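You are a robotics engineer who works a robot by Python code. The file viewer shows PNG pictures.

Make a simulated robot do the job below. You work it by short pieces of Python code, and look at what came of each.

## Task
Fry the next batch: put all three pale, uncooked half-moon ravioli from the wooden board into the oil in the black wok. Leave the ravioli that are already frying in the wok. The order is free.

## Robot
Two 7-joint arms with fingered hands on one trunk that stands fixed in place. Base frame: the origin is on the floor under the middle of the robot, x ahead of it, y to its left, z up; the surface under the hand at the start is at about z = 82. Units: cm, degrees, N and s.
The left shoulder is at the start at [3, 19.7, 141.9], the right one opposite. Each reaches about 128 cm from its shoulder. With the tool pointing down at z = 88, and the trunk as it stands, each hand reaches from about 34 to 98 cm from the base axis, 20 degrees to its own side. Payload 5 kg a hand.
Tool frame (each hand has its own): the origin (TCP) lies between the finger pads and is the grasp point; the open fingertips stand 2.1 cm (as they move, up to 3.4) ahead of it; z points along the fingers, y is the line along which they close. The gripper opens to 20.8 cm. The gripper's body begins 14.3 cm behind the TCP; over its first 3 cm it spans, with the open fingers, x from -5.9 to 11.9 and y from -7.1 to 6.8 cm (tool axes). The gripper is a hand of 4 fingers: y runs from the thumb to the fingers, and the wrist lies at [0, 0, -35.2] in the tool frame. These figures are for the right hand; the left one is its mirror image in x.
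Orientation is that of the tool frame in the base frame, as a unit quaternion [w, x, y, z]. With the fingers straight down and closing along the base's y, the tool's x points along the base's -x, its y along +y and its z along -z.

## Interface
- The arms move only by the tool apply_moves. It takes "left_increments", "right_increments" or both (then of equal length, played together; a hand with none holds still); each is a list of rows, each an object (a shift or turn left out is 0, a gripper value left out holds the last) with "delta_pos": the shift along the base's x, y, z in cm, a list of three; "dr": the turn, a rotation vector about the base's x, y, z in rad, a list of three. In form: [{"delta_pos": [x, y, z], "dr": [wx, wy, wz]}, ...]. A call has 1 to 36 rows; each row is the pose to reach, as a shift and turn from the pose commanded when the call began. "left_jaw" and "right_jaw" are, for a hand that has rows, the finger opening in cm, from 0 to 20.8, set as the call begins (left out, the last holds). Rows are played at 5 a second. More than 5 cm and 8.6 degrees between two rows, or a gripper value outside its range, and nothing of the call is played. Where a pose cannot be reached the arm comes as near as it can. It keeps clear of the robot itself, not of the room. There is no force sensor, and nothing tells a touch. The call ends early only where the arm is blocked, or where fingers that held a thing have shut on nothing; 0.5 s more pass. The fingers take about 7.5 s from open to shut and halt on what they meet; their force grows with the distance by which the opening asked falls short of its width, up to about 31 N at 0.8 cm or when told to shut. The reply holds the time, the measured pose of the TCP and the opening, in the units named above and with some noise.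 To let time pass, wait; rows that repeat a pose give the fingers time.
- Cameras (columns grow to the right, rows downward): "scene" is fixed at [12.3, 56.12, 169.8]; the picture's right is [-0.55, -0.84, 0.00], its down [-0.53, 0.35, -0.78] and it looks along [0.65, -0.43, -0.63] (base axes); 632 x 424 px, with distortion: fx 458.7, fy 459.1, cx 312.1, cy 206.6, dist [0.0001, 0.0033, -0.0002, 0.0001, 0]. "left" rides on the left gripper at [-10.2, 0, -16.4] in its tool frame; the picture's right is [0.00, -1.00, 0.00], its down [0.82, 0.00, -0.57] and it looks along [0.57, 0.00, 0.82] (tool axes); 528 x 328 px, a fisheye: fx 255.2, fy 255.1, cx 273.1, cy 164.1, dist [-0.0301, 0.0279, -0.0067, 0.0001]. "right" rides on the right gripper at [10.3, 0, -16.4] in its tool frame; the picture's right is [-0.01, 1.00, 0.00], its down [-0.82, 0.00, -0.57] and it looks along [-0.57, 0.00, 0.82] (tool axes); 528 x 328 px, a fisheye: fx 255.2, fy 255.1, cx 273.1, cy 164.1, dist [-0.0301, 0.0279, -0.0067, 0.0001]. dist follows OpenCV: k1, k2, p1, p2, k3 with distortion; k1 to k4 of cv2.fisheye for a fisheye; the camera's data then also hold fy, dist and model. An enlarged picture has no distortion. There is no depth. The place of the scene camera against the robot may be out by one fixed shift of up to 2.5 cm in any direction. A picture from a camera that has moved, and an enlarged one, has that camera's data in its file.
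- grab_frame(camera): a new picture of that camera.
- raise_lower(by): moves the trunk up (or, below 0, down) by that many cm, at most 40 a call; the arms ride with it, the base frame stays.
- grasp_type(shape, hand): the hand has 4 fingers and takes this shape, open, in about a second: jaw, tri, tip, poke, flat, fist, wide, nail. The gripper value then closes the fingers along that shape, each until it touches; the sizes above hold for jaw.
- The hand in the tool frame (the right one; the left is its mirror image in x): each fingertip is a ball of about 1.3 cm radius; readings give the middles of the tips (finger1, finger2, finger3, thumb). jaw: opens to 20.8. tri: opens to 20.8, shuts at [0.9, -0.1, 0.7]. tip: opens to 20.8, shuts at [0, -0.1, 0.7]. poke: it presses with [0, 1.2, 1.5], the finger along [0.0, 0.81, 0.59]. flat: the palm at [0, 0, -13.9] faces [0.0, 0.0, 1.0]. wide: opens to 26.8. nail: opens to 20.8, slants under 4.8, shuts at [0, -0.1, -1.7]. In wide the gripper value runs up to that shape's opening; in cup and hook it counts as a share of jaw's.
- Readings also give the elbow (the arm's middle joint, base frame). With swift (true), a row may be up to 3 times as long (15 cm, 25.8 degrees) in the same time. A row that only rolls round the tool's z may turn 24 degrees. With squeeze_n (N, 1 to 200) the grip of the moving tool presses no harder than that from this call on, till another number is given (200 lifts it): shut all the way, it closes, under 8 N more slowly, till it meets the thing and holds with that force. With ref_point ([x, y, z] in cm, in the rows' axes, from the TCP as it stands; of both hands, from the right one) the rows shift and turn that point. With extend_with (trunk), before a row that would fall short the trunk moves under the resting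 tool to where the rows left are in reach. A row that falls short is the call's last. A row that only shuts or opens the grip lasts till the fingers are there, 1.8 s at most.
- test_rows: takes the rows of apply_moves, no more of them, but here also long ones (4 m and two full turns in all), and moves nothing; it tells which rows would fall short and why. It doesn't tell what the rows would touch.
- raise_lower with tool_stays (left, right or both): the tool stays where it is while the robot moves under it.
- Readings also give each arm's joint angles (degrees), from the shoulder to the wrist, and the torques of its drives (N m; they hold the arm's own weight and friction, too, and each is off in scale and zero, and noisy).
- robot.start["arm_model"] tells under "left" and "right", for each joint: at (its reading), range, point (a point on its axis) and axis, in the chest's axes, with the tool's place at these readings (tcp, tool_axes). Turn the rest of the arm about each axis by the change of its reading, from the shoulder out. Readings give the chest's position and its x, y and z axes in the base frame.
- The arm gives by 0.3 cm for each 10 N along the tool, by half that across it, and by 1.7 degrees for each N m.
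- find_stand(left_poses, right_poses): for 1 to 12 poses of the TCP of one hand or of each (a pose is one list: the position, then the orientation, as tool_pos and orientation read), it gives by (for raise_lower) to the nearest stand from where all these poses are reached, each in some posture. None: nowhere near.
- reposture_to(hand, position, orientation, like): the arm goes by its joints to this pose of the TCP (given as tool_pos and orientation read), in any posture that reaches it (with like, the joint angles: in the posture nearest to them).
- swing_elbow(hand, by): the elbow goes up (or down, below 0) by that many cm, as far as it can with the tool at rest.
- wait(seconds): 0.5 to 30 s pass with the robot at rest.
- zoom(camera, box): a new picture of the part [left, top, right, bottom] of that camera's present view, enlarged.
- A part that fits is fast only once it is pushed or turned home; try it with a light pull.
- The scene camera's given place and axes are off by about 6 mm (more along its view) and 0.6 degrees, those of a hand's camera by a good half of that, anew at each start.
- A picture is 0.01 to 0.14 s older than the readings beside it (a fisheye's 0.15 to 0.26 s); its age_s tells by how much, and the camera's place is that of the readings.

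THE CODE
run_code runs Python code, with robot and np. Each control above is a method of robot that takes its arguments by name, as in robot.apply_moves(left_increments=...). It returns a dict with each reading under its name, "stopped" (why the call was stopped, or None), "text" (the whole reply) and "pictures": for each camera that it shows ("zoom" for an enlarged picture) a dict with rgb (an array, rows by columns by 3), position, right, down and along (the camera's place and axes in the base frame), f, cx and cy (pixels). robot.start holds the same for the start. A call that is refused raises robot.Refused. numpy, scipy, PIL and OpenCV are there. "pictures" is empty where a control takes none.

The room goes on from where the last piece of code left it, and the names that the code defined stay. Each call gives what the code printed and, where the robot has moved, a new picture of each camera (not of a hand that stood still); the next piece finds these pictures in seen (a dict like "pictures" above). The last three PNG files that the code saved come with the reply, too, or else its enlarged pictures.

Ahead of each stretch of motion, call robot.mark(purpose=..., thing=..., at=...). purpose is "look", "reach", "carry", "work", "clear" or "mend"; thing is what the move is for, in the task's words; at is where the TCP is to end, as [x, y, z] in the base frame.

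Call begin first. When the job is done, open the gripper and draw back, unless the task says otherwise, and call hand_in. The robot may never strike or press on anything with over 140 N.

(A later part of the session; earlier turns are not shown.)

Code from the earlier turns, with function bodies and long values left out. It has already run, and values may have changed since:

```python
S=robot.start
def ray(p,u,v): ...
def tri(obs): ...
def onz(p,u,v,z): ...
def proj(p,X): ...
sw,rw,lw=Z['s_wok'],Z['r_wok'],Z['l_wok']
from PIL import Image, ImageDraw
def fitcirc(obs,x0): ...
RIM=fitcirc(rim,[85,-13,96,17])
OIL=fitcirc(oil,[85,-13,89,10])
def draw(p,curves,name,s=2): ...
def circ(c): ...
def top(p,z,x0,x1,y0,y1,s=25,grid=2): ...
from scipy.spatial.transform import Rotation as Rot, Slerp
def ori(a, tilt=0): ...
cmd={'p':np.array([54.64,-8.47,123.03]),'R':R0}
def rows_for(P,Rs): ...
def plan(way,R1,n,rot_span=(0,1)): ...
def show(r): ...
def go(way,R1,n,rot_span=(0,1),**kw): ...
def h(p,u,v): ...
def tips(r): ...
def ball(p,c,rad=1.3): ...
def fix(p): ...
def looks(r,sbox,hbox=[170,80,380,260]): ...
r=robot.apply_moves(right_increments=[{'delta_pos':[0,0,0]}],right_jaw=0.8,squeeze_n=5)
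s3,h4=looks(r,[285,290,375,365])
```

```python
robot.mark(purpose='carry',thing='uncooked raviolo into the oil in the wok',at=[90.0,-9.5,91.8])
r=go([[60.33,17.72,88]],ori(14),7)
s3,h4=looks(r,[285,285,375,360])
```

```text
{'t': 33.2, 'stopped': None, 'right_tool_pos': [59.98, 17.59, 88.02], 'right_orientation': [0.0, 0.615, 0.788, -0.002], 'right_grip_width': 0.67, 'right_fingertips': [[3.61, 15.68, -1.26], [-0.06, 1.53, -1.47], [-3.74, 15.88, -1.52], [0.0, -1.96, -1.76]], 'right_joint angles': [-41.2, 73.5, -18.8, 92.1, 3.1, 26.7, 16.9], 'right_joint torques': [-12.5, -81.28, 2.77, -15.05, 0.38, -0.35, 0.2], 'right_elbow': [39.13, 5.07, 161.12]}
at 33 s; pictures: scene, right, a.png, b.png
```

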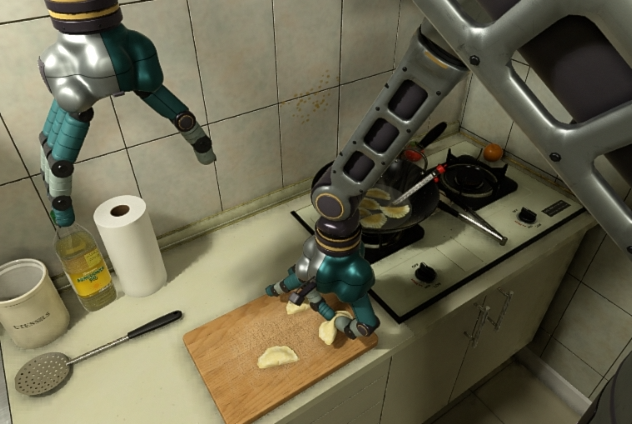

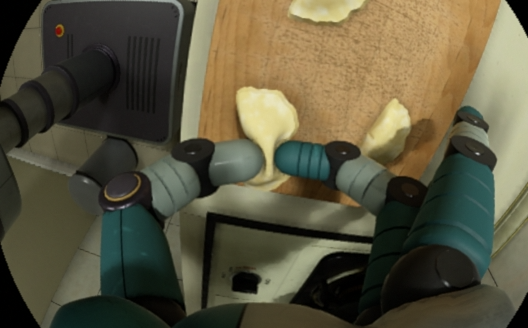

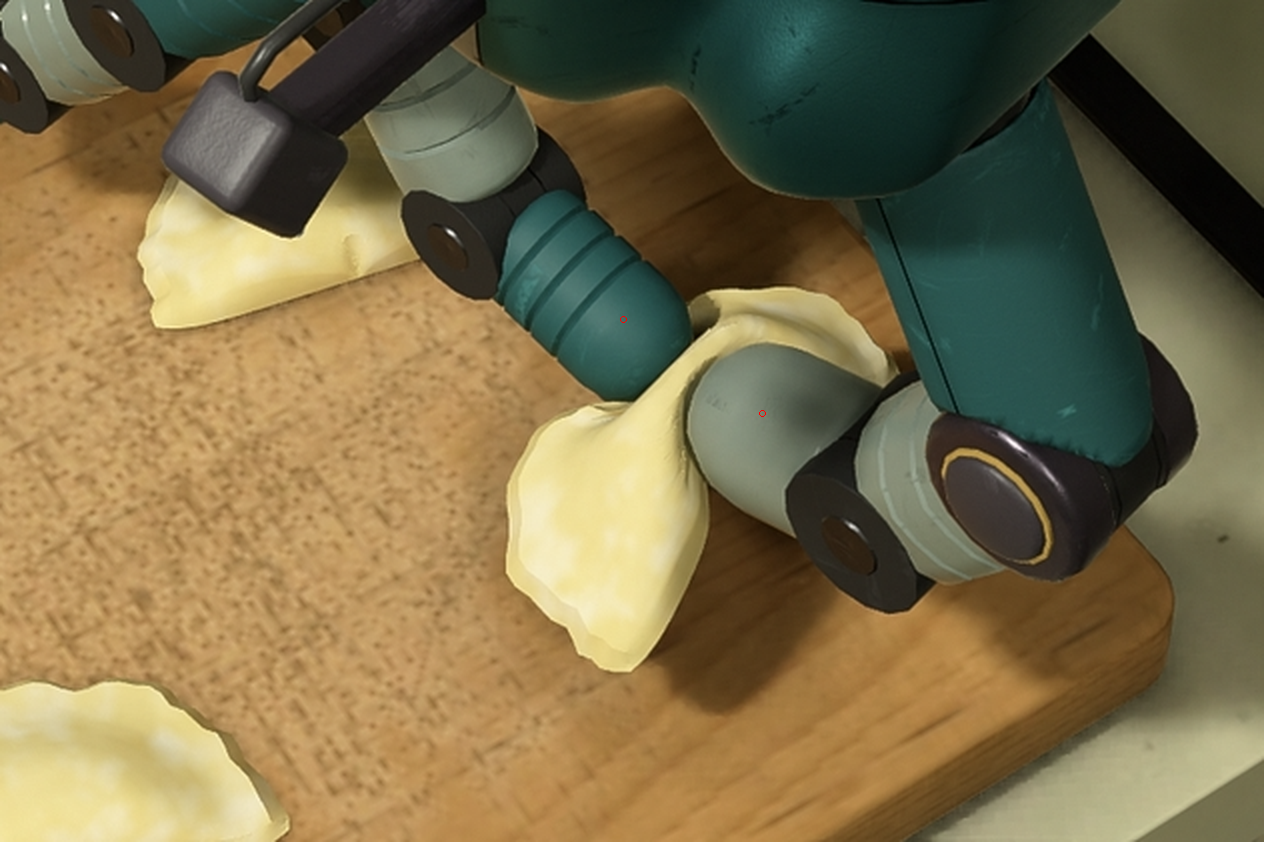

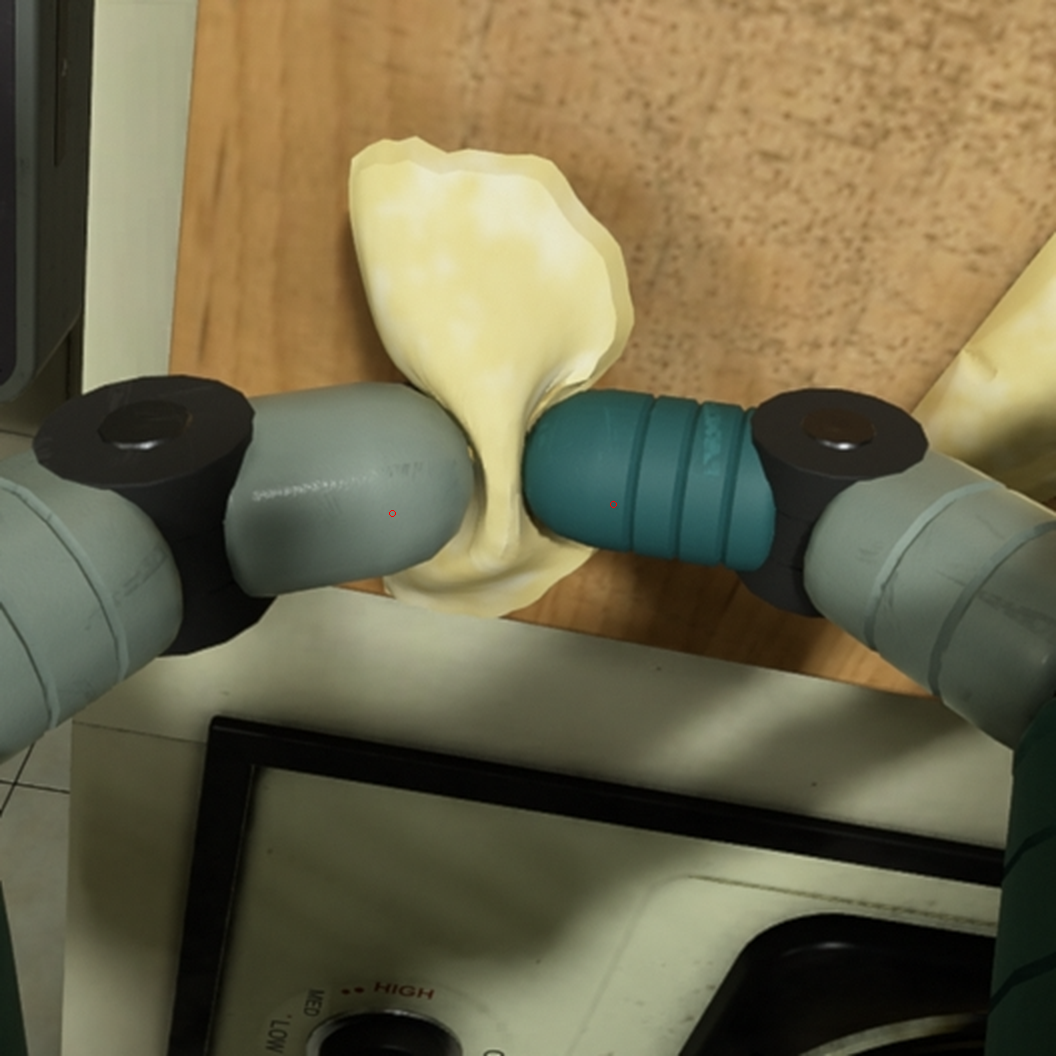

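```python
for uv in [(153,179),(305,179)]: print('wall',tri([(rw,420,396),(lw,*uv)]))
def toolpt(p,u,v,r,x):
    q=r['right_orientation'];R=Rot.from_quat(q[1:]+q[:1]);o,d=ray(p,u,v)
    o=R.inv().apply(o-np.array(r['right_tool_pos']));d=R.inv().apply(d);return (o+d*(x-o[0])/d[0]).round(2)
print(toolpt(*h(h4,835,428),r,1.5),toolpt(*h(h4,143,425),r,1.7))
def handballs(w):
    B=[]
    def seg(a,b,rad):
        for t in np.linspace(0,1,7): B.append((*(np.array(a)*(1-t)+np.array(b)*t),rad))
    k=w/2
    seg((0,k+1.2,-1.4),(0,k+4.3,-3),1.5);seg((0,k+4.3,-3),(0,k+7,-6),1.7)
    seg((0,-k-1.5,-1.5),(0,-k-4.8,-2.8),1.7);seg((0,-k-4.8,-2.8),(0,-k-8,-5.5),1.9)
    B.append((0,k+.4,.1,.2));B.append((0,-k-.5,.1,.2))
    for x in (-3.7,3.7):
        seg((x,15.3,-.6),(x,6,-11),1.6);seg((x,16.9,-1.6),(x,6,-11),1.6)
    return np.array(B)
WC=np.array([85.05,-13.35])
def clear(p,R,w):
    B=handballs(w);C=np.array(p)+R.apply(B[:,:3]);rr=np.linalg.norm(C[:,:2]-WC,axis=1)
    pr=np.linspace(0,17.2,80);pz=107.7-np.sqrt(441-pr**2)
    d=np.sqrt((rr[:,None]-pr)**2+(C[:,2:3]-pz)**2).min(1)-B[:,3]
    return dict(wok=round(d.min(),2),low=round((C[:,2]-B[:,3]).min(),2),xmax=round((C[:,0]+B[:,3]).max(),1))
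for t in (12,15,18,22,26):
    print(t,clear([90.2,-9.3,91.6],ori(42,t),4.7),clear([87,-15,91.9],ori(20,t),5),clear([84.5,-8,91.9],ori(10,t),5))
P,Rs=plan([[64,14,96],[73,6,101.5],[84,-4,101],[89.5,-8.8,97]],ori(42,17),24)
for p,R in zip(P,Rs): print(p.round(1),clear(p,R,1))
print(robot.test_rows(right_increments=rows_for(P,Rs))['text'])
```

```text
wall (array([120.42,   8.05,  71.66]), [6.93, 6.93])
wall (array([110.02,   1.05,  86.45]), [0.13, 0.13])
[ 1.5   4.75 -1.73] [ 1.7  -5.52 -1.87]
12 {'wok': np.float64(0.97), 'low': np.float64(90.57), 'xmax': np.float64(106.3)} {'wok': np.float64(-1.56), 'low': np.float64(90.84), 'xmax': np.float64(105.1)} {'wok': np.float64(-1.08), 'low': np.float64(90.84), 'xmax': np.float64(102.7)}
15 {'wok': np.float64(1.29), 'low': np.float64(90.35), 'xmax': np.float64(106.1)} {'wok': np.float64(-0.78), 'low': np.float64(90.61), 'xmax': np.float64(104.8)} {'wok': np.float64(-0.74), 'low': np.float64(90.61), 'xmax': np.float64(102.4)}
18 {'wok': np.float64(1.52), 'low': np.float64(90.14), 'xmax': np.float64(105.9)} {'wok': np.float64(0.02), 'low': np.float64(90.39), 'xmax': np.float64(104.5)} {'wok': np.float64(-0.05), 'low': np.float64(90.39), 'xmax': np.float64(102.1)}
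22 {'wok': np.float64(1.99), 'low': np.float64(89.62), 'xmax': np.float64(105.5)} {'wok': np.float64(0.94), 'low': np.float64(89.86), 'xmax': np.float64(104.0)} {'wok': np.float64(-0.22), 'low': np.float64(89.86), 'xmax': np.float64(101.6)}
26 {'wok': np.float64(2.34), 'low': np.float64(89.08), 'xmax': np.float64(105.0)} {'wok': np.float64(0.24), 'low': np.float64(89.32), 'xmax': np.float64(103.5)} {'wok': np.float64(-0.88), 'low': np.float64(89.32), 'xmax': np.float64(101.0)}
[60.4 17.7 88.2] {'wok': np.float64(13.97), 'low': np.float64(87.22), 'xmax': np.float64(79.3)}
[60.5 17.5 88.8] {'wok': np.float64(13.73), 'low': np.float64(87.86), 'xmax': np.float64(79.4)}
[60.8 17.2 89.7] {'wok': np.float64(13.36), 'low': np.float64(88.9), 'xmax': np.float64(79.7)}
[61.3 16.7 91. ] {'wok': np.float64(12.92), 'low': np.float64(90.29), 'xmax': np.float64(80.1)}
[61.9 16.1 92.5] {'wok': np.float64(12.37), 'low': np.float64(91.95), 'xmax': np.float64(80.7)}
[62.7 15.3 94.1] {'wok': np.float64(11.7), 'low': np.float64(93.75), 'xmax': np.float64(81.4)}
[63.7 14.3 95.7] {'wok': np.float64(11.02), 'low': np.float64(95.32), 'xmax': np.float64(82.4)}
[65.  13.  97.1] {'wok': np.float64(10.32), 'low': np.float64(96.75), 'xmax': np.float64(83.6)}
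[66.7 11.5 98.7] {'wok': np.float64(9.73), 'low': np.float64(98.27), 'xmax': np.float64(85.2)}
[ 68.8   9.7 100.1] {'wok': np.float64(9.37), 'low': np.float64(99.66), 'xmax': np.float64(87.1)}
[ 71.    7.8 101.1] {'wok': np.float64(9.19), 'low': np.float64(100.66), 'xmax': np.float64(89.1)}
[ 73.1   5.9 101.5] {'wok': np.float64(7.32), 'low': np.float64(100.99), 'xmax': np.float64(91.1)}
[ 75.3   3.9 101.5] {'wok': np.float64(5.77), 'low': np.float64(100.92), 'xmax': np.float64(93.0)}
[ 77.6   1.9 101.4] {'wok': np.float64(5.17), 'low': np.float64(100.82), 'xmax': np.float64(95.0)}
[ 7.970e+01 -1.000e-01  1.013e+02] {'wok': np.float64(5.76), 'low': np.float64(100.68), 'xmax': np.float64(96.9)}
[ 81.7  -2.  101.2] {'wok': np.float64(7.1), 'low': np.float64(100.51), 'xmax': np.float64(98.7)}
[ 83.5  -3.6 101. ] {'wok': np.float64(8.27), 'low': np.float64(100.33), 'xmax': np.float64(100.3)}
[ 85.1  -5.  100.7] {'wok': np.float64(8.26), 'low': np.float64(99.95), 'xmax': np.float64(101.6)}
[86.4 -6.1 99.9] {'wok': np.float64(7.74), 'low': np.float64(99.12), 'xmax': np.float64(102.7)}
[87.5 -7.1 99. ] {'wok': np.float64(7.11), 'low': np.float64(98.17), 'xmax': np.float64(103.6)}
[88.4 -7.8 98.1] {'wok': np.float64(6.56), 'low': np.float64(97.31), 'xmax': np.float64(104.3)}
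[89.  -8.4 97.5] {'wok': np.float64(6.17), 'low': np.float64(96.67), 'xmax': np.float64(104.8)}
[89.4 -8.7 97.1] {'wok': np.float64(5.94), 'low': np.float64(96.28), 'xmax': np.float64(105.1)}
[89.5 -8.8 97. ] {'wok': np.float64(5.87), 'low': np.float64(96.15), 'xmax': np.float64(105.2)}
every row is in reach
right fingertips at the last pose, as now bent (base frame): [[97.7, 3.6, 103.0], [90.1, -8.2, 99.0], [102.8, -1.8, 103.4], [87.5, -10.5, 98.3]]
at 33 s; pictures: scene
```

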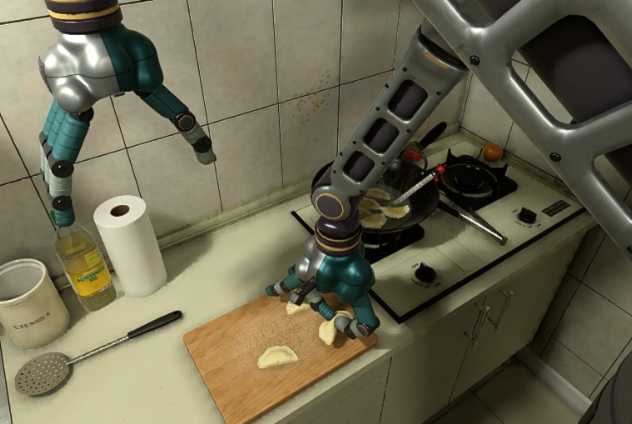

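```python
def handballs(w):
    B=[]
    def seg(a,b,rad):
        for t in np.linspace(0,1,7): B.append((*(np.array(a)*(1-t)+np.array(b)*t),rad))
    k=w/2
    seg((0,k+1.2,-1.5),(0,k+4.4,-1.75),1.5);seg((0,k+4.4,-1.75),(0,k+7.5,-4.8),1.7)
    seg((0,-k-1.5,-1.7),(0,-k-5.2,-1.87),1.7);seg((0,-k-5.2,-1.87),(0,-k-8.3,-5.0),1.8)
    B.append((0,k+.4,-.1,.2));B.append((0,-k-.5,-.1,.2))
    for x in (-3.7,3.7):
        seg((x,15.5,-.8),(x,6,-11),1.5);seg((x,16.9,-1.6),(x,6,-11),1.5)
    return np.array(B)
for t in (10,13,15):print(t,clear([90.2,-9.3,92.0],ori(42,t),3.8))
r=go([[64,14,96],[73,6,101.5],[84,-4,101],[89.5,-8.8,96.5]],ori(42,13),24)
s3,h4=looks(r,[300,130,440,250],[110,30,400,280])
```

```text
10 {'wok': np.float64(1.33), 'low': np.float64(90.81), 'xmax': np.float64(106.3)}
13 {'wok': np.float64(1.72), 'low': np.float64(90.42), 'xmax': np.float64(106.1)}
15 {'wok': np.float64(1.87), 'low': np.float64(90.17), 'xmax': np.float64(106.0)}
{'t': 36.9, 'stopped': 'stopped in row 17 (right hand): the arm was blocked; the commanded pose is now the measured one', 'right_tool_pos': [79.03, 0.28, 101.45], 'right_orientation': [0.028, 0.474, 0.877, 0.068], 'right_grip_width': 0.64, 'right_fingertips': [[3.73, 15.78, -1.42], [0.02, 1.51, -1.59], [-3.69, 15.99, -1.64], [0.0, -1.96, -1.76]], 'right_joint angles': [-19.7, 58.2, -13.2, 85.6, -8.4, 33.7, -14.6], 'right_joint torques': [-15.14, -85.06, 6.43, -21.09, 0.37, -0.99, 0.35], 'right_elbow': [43.91, -14.55, 166.48]}
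at 37 s; pictures: scene, right, a.png, b.png
```

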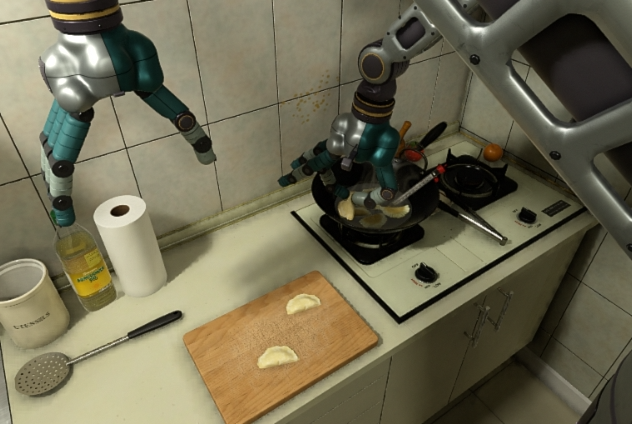

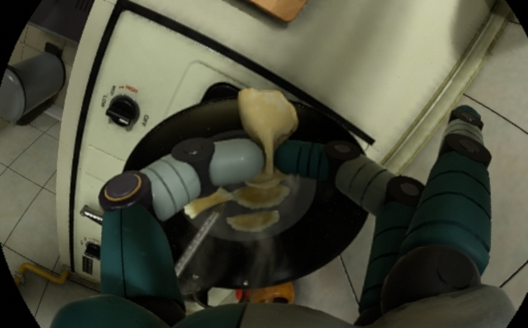

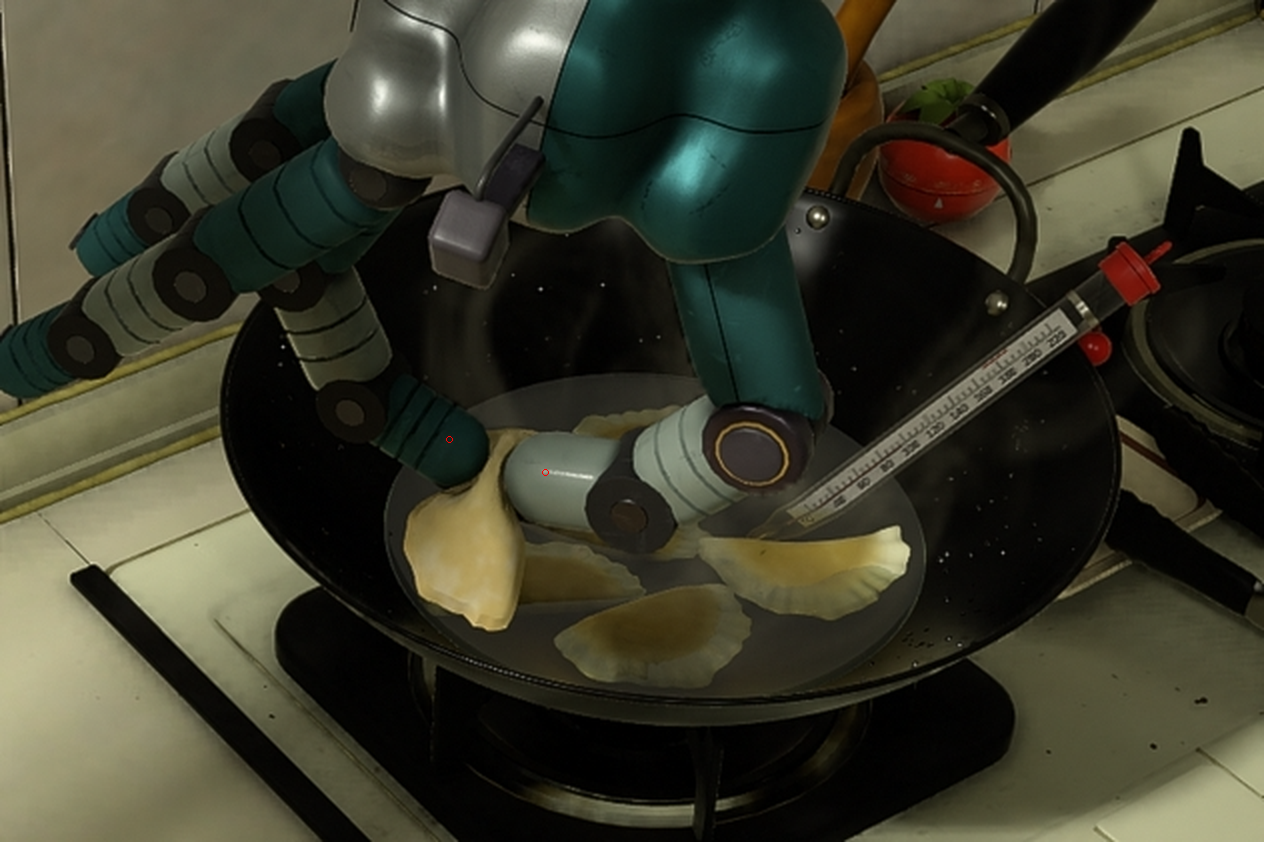

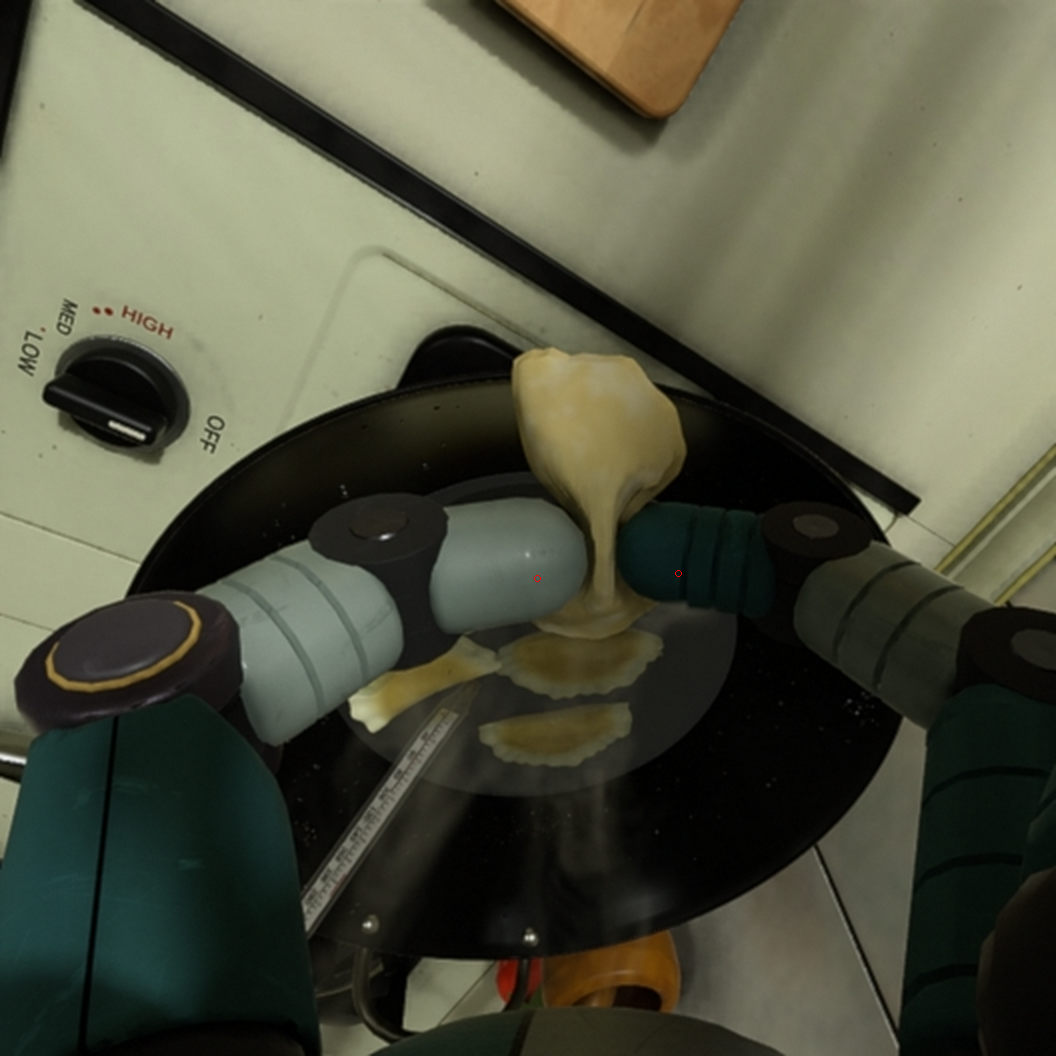

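```python
print(r['text'])
def sync(r):
    q=r['right_orientation'];cmd['p']=np.array(r['right_tool_pos']);cmd['R']=Rot.from_quat(q[1:]+q[:1])
sync(r);rblock=r
AM=S['arm_model']['right']
def fk(q,r,AM=AM):
    pts=[np.array(p,float) for p in AM['point']]+[np.array(AM['tcp'],float)];ax=[np.array(a,float) for a in AM['axis']];Rt=np.array(AM['tool_axes']).T
    for i in range(7):
        R=Rot.from_rotvec(ax[i]/np.linalg.norm(ax[i])*np.radians(q[i]-AM['at'][i]))
        for j in range(i+1,8): pts[j]=pts[i]+R.apply(pts[j]-pts[i])
        for j in range(i+1,7): ax[j]=R.apply(ax[j])
        Rt=R.as_matrix()@Rt
    C=np.array(r['chest axes']).T
    return np.array(r['chest position'])+np.array(pts)@C.T, C@Rt
print(fk(r['right_joint angles'],r)[0].round(1))
a=robot.zoom(camera='scene',box=[300,0,560,170])['pictures']['zoom']
b=robot.zoom(camera='scene',box=[0,0,632,424])['pictures']['zoom']
c=robot.grab_frame(camera='left')['pictures']['left']
draw(a,[],'a.png');draw(b,[],'b.png');draw(c,[],'c.png')
```

```text
t: 36.9
left_tool_pos: [78.31, 45.14, 126.94]
left_orientation: [-0.001, 0.0, 1.0, -0.001]
left_grip_width: 20.79
left_shape: jaw
left_fingertips: [[-3.65, 11.71, 0.81], [-0.06, 11.71, 0.68], [3.72, 11.66, 0.77], [-0.05, -11.88, 0.52]]
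left_joint angles: [4.9, 38.2, -13.8, 67.1, -11.4, 70.3, 77.9]
left_joint torques: [-18.02, -39.24, 3.69, -16.89, -0.06, 0.03, 0.14]
left_elbow: [35.79, 35.42, 173.5]
right_tool_pos: [79.03, 0.28, 101.45]
right_orientation: [0.028, 0.474, 0.877, 0.068]
right_grip_width: 0.64
right_shape: nail
right_fingertips: [[3.73, 15.78, -1.42], [0.02, 1.51, -1.59], [-3.69, 15.99, -1.64], [0.0, -1.96, -1.76]]
right_joint angles: [-19.7, 58.2, -13.2, 85.6, -8.4, 33.7, -14.6]
right_joint torques: [-15.14, -85.06, 6.43, -21.09, 0.37, -0.99, 0.35]
right_elbow: [43.91, -14.55, 166.48]
right joints allow a turn about the tool's z of: [230.0, -190.0]
trunk travel left (down, up): [-27.1, 21.9]
chest position: [0.76, 0.18, 141.72]
chest axes: [[1.0, -0.0004, -0.0049], [0.0004, 1.0, -0.0013], [0.0049, 0.0013, 1.0]]
stopped in row 17 (right hand): the arm was blocked; the commanded pose is now the measured one
[[  3.2 -13.6 125.2]
 [  3.2 -19.7 141.9]
 [ 14.7 -18.4 150.4]
 [ 43.9 -14.4 166.8]
 [ 55.9 -10.6 159.1]
 [ 74.5  -3.1 136.8]
 [ 75.3  -2.4 129.8]
 [ 78.7   0.2 101.9]]
at 37 s; pictures: a.png, b.png, c.png
```

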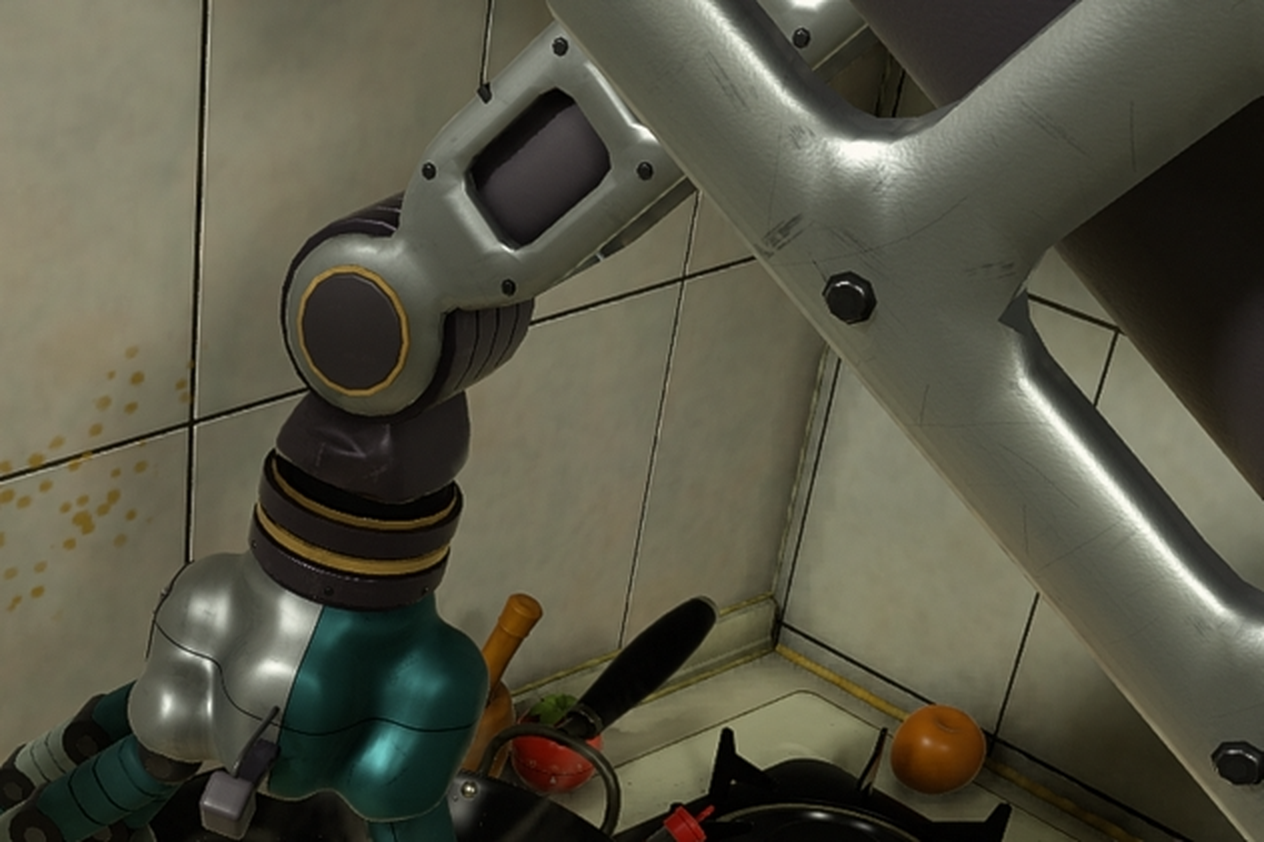

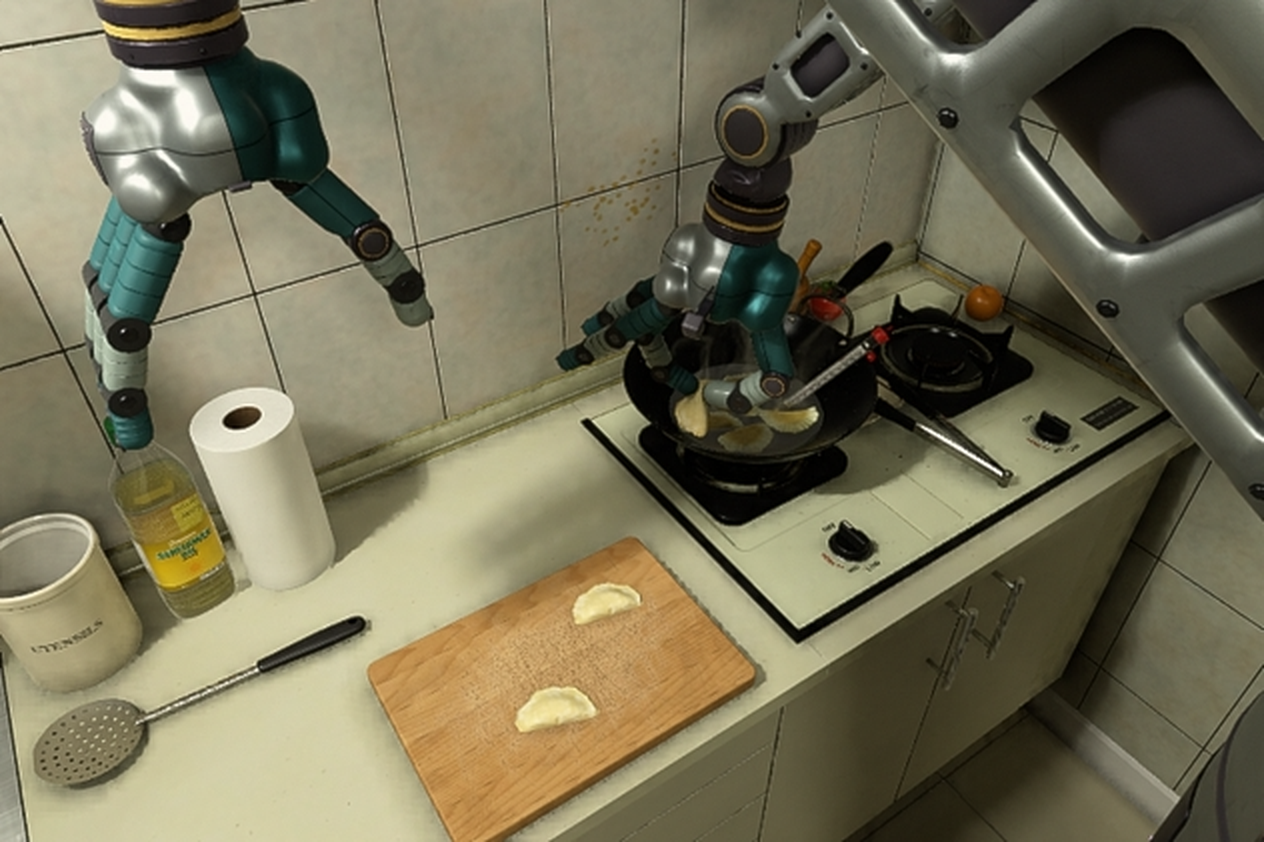

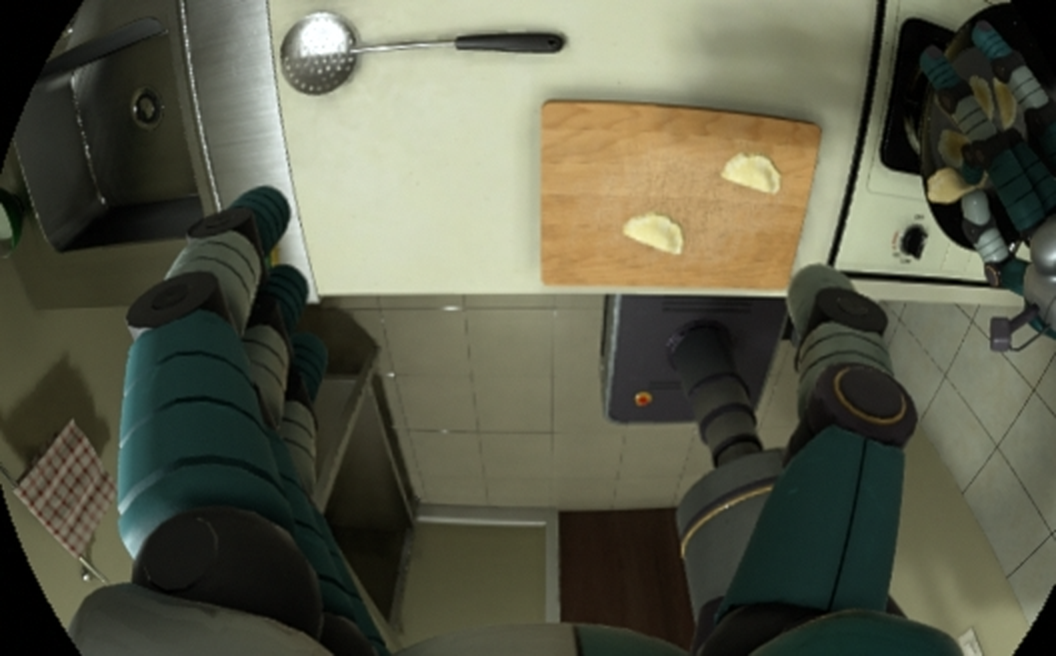

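```python
robot.mark(purpose='mend',thing='arm blocked above the stove: lower the elbow',at=[float(x) for x in cmd['p']])
r=robot.swing_elbow(hand='right',by=-17);show(r)
print(r['text'][-300:])
print(fk(r['right_joint angles'],r)[0].round(1))
```

```text
{'t': 39.7, 'stopped': None, 'right_tool_pos': [79.06, 0.36, 101.62], 'right_orientation': [0.026, 0.474, 0.877, 0.068], 'right_grip_width': 0.63, 'right_fingertips': [[3.73, 15.78, -1.42], [0.02, 1.51, -1.59], [-3.69, 15.99, -1.64], [0.0, -1.96, -1.76]], 'right_joint angles': [20.1, 71.2, 51.6, 85.5, -79.7, 63.8, 24.3], 'right_joint torques': [-16.67, -78.48, 28.17, -7.2, 0.15, -1.21, 0.43], 'right_elbow': [47.43, -36.15, 149.61]}
1.6, 85.5, -79.7, 63.8, 24.3]
right_joint torques: [-16.67, -78.48, 28.17, -7.2, 0.15, -1.21, 0.43]
right_elbow: [47.43, -36.15, 149.61]
trunk travel left (down, up): [-27.1, 21.9]
chest position: [0.76, 0.13, 141.68]
chest axes: [[1.0, -0.0001, -0.0049], [0.0001, 1.0, -0.001], [0.0049, 0.001, 1.0]]
[[  3.2 -13.6 125.1]
 [  3.2 -19.7 141.8]
 [ 16.  -25.7 144.6]
 [ 47.7 -36.1 149.6]
 [ 58.8 -26.9 146.1]
 [ 74.6  -3.1 136.9]
 [ 75.4  -2.4 130. ]
 [ 78.6   0.3 102.1]]
at 40 s; pictures: scene
```

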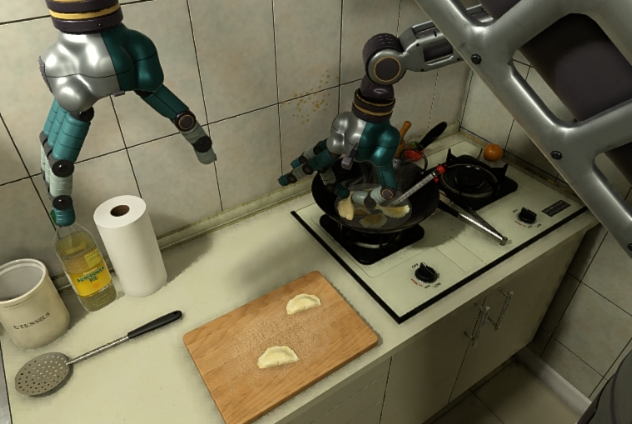

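```python
h5=robot.zoom(camera='right',box=[115,80,385,300])['pictures']['zoom']
draw(h5,[(circ(RIM[0]),'red'),(circ(OIL[0]),'lime')],'a.png')
s5=fix(robot.zoom(camera='scene',box=[300,140,450,250])['pictures']['zoom'])
draw(s5,[(circ(RIM[0]),'red'),(circ(OIL[0]),'lime')],'b.png')
P,Rs=plan([[85,-5,98.6],[89.3,-8.6,95]],ori(42,13),12)
for p,R in zip(P,Rs): print(p.round(1),clear(p,R,1))
print(robot.test_rows(right_increments=rows_for(P,Rs))['text'])
```

```text
[7.920e+01 1.000e-01 1.014e+02] {'wok': np.float64(5.36), 'low': np.float64(100.6), 'xmax': np.float64(96.5)}
[ 79.8  -0.4 101.2] {'wok': np.float64(5.47), 'low': np.float64(100.39), 'xmax': np.float64(97.0)}
[ 80.6  -1.2 100.9] {'wok': np.float64(5.79), 'low': np.float64(100.02), 'xmax': np.float64(97.8)}
[ 81.8  -2.2 100.4] {'wok': np.float64(6.33), 'low': np.float64(99.48), 'xmax': np.float64(98.8)}
[83.  -3.3 99.7] {'wok': np.float64(6.28), 'low': np.float64(98.78), 'xmax': np.float64(99.9)}
[84.4 -4.5 99. ] {'wok': np.float64(6.12), 'low': np.float64(97.95), 'xmax': np.float64(101.1)}
[85.7 -5.6 98.1] {'wok': np.float64(5.59), 'low': np.float64(97.05), 'xmax': np.float64(102.2)}
[86.9 -6.6 97.2] {'wok': np.float64(5.06), 'low': np.float64(96.08), 'xmax': np.float64(103.2)}
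[87.9 -7.5 96.3] {'wok': np.float64(4.61), 'low': np.float64(95.15), 'xmax': np.float64(104.1)}
[88.7 -8.1 95.6] {'wok': np.float64(4.31), 'low': np.float64(94.4), 'xmax': np.float64(104.7)}
[89.1 -8.5 95.2] {'wok': np.float64(4.06), 'low': np.float64(93.91), 'xmax': np.float64(105.1)}
[89.3 -8.6 95. ] {'wok': np.float64(3.96), 'low': np.float64(93.74), 'xmax': np.float64(105.2)}
every row is in reach
right fingertips at the last pose, as now bent (base frame): [[97.9, 4.4, 99.9], [90.0, -7.7, 96.9], [103.0, -1.0, 100.2], [87.5, -10.1, 96.4]]
at 40 s; pictures: scene, a.png, b.png
```

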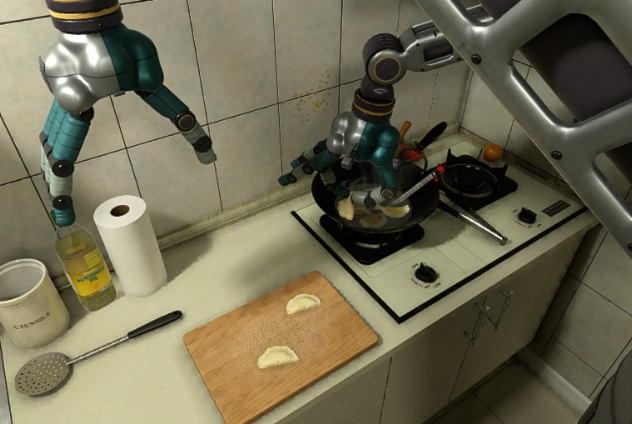

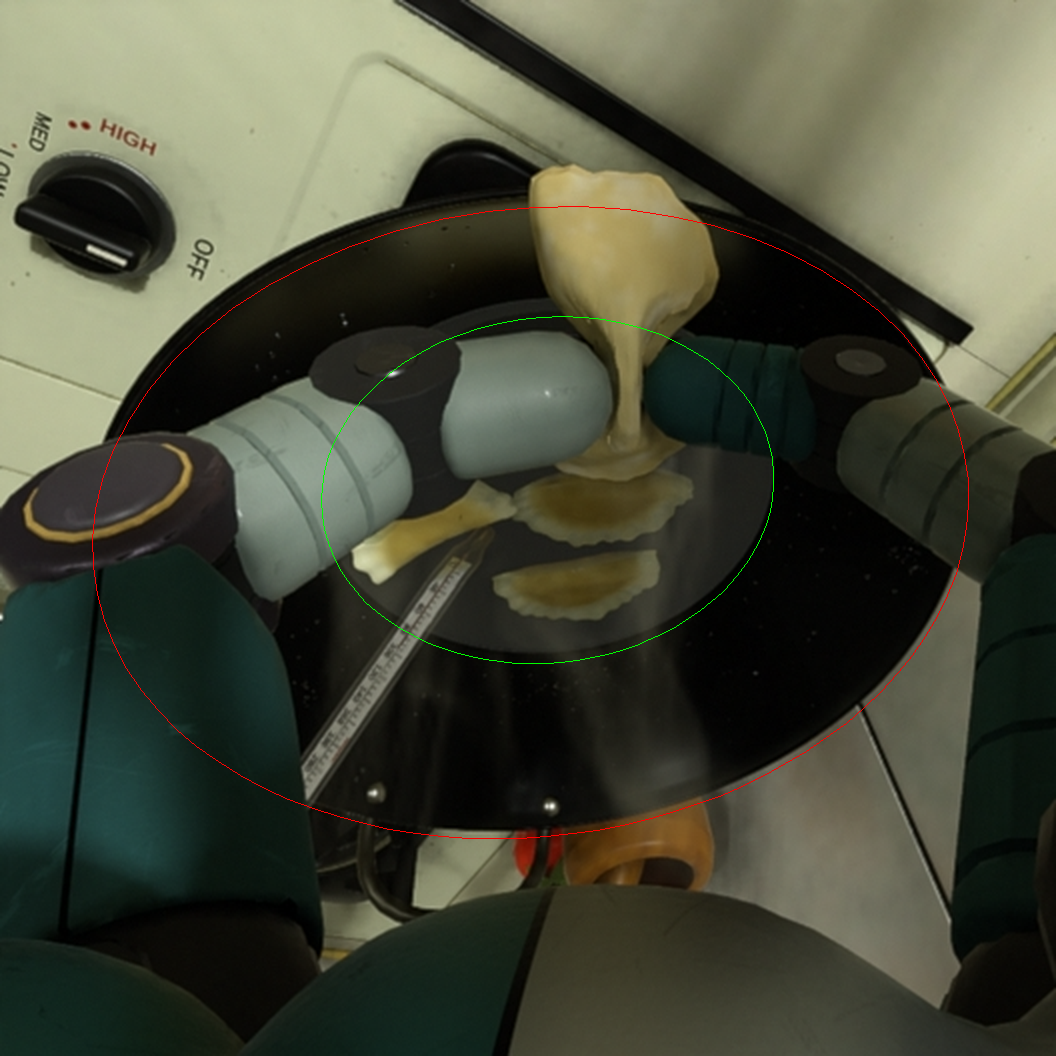

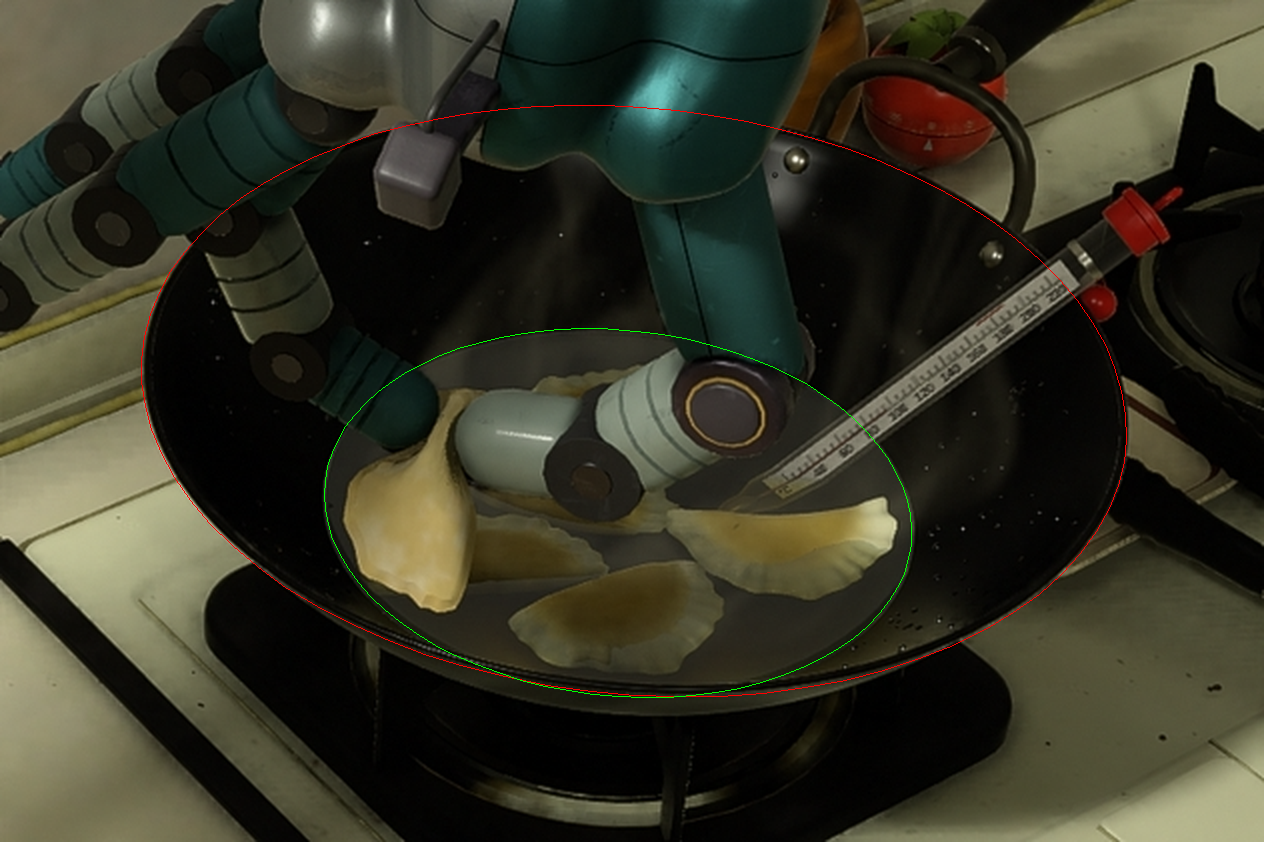

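```python
tgt=[90.5,-9.2,92.2];print(clear(tgt,ori(40,12),3.8))
robot.mark(purpose='carry',thing='uncooked raviolo into the oil in the wok',at=tgt)
r=go([[85,-5,98.8],[89.3,-8.4,95.3],tgt],ori(40,12),15,rot_span=(0,.7))
s3,h4=looks(r,[300,130,440,250],[115,60,385,280])
```

```text
{'wok': np.float64(1.54), 'low': np.float64(90.75), 'xmax': np.float64(106.8)}
{'t': 43.1, 'stopped': None, 'right_tool_pos': [90.53, -9.24, 92.11], 'right_orientation': [0.044, 0.42, 0.902, 0.093], 'right_grip_width': 0.63, 'right_fingertips': [[3.73, 15.78, -1.42], [0.02, 1.51, -1.59], [-3.69, 15.99, -1.64], [0.0, -1.96, -1.76]], 'right_joint angles': [23.2, 81.5, 50.6, 63.6, -79.6, 59.3, -2.9], 'right_joint torques': [-16.47, -87.8, 25.89, -6.56, 0.14, -1.38, 0.45], 'right_elbow': [48.33, -36.04, 140.52]}
at 43 s; pictures: scene, right, a.png, b.png
```

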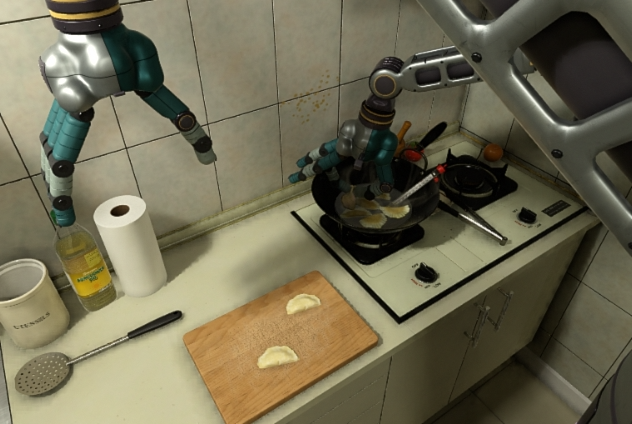

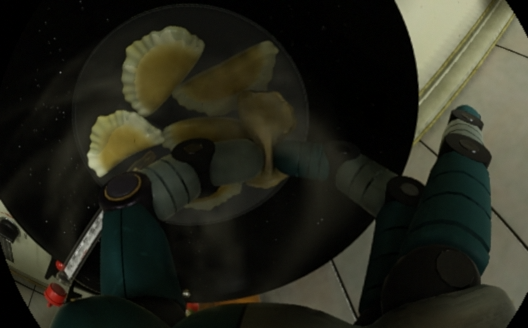

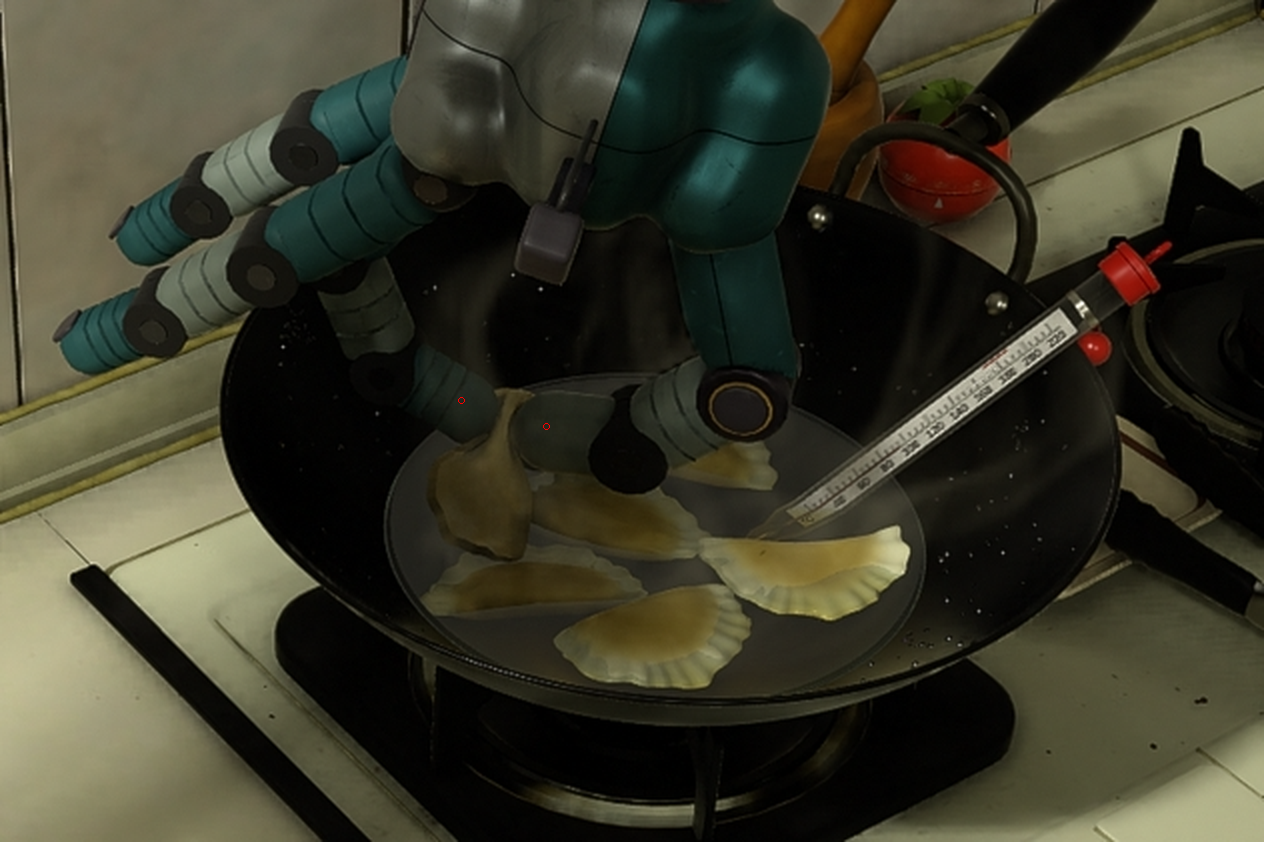

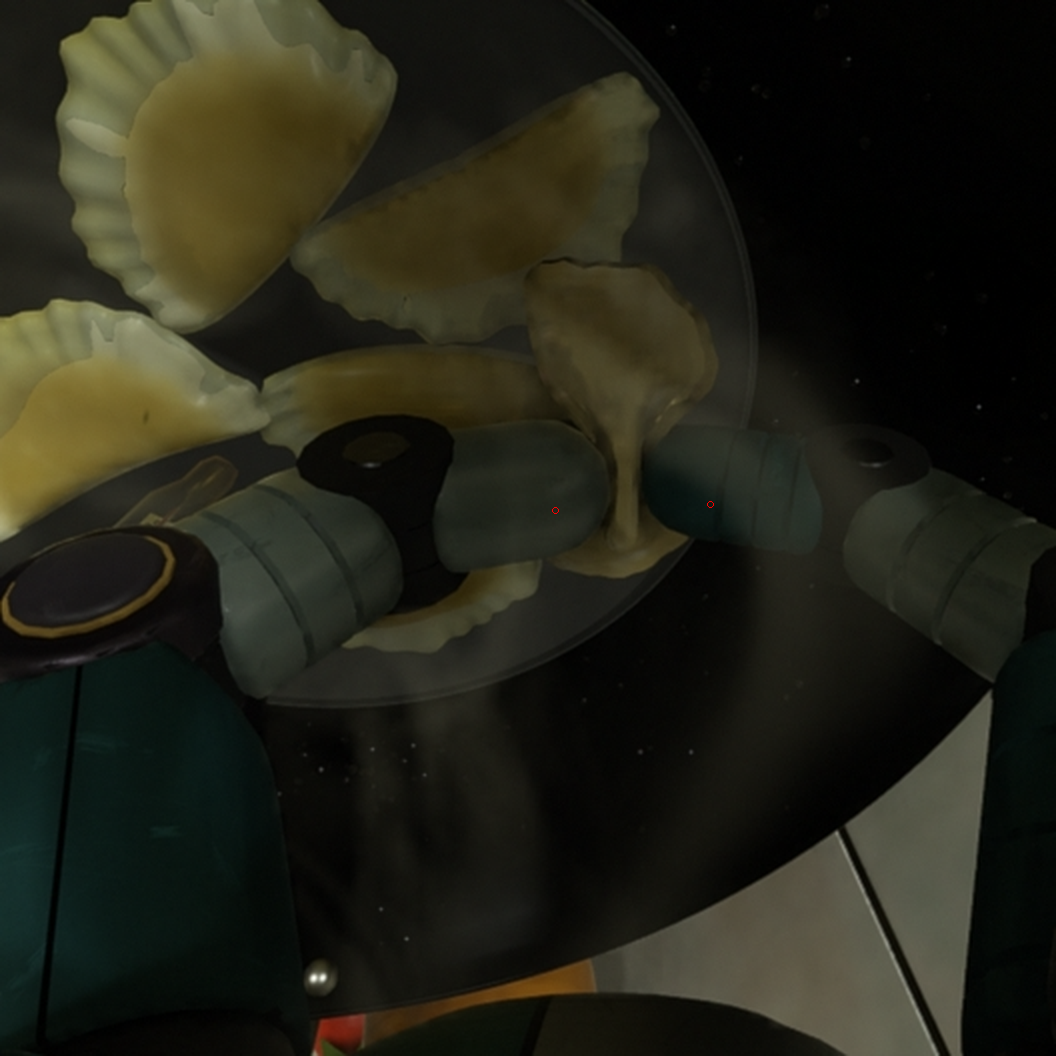

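```python
robot.mark(purpose='clear',thing='first raviolo, let go into the oil',at=tgt)
r=robot.apply_moves(right_increments=[{'delta_pos':[0,0,0]}],right_jaw=3.6);show(r)
s3,h4=looks(r,[300,130,440,250],[115,60,385,280])
```

```text
{'t': 44.6, 'stopped': None, 'right_tool_pos': [90.53, -9.25, 92.14], 'right_orientation': [0.044, 0.42, 0.902, 0.093], 'right_grip_width': 3.54, 'right_fingertips': [[3.68, 16.05, -1.78], [-0.07, 3.1, -1.58], [-3.68, 16.48, -1.93], [-0.04, -3.32, -1.78]], 'right_joint angles': [23.2, 81.5, 50.6, 63.7, -79.7, 59.3, -2.8], 'right_joint torques': [-17.84, -86.33, 25.08, -7.09, 0.44, -1.38, 0.37], 'right_elbow': [48.33, -36.04, 140.52]}
at 45 s; pictures: scene, right, a.png, b.png
```

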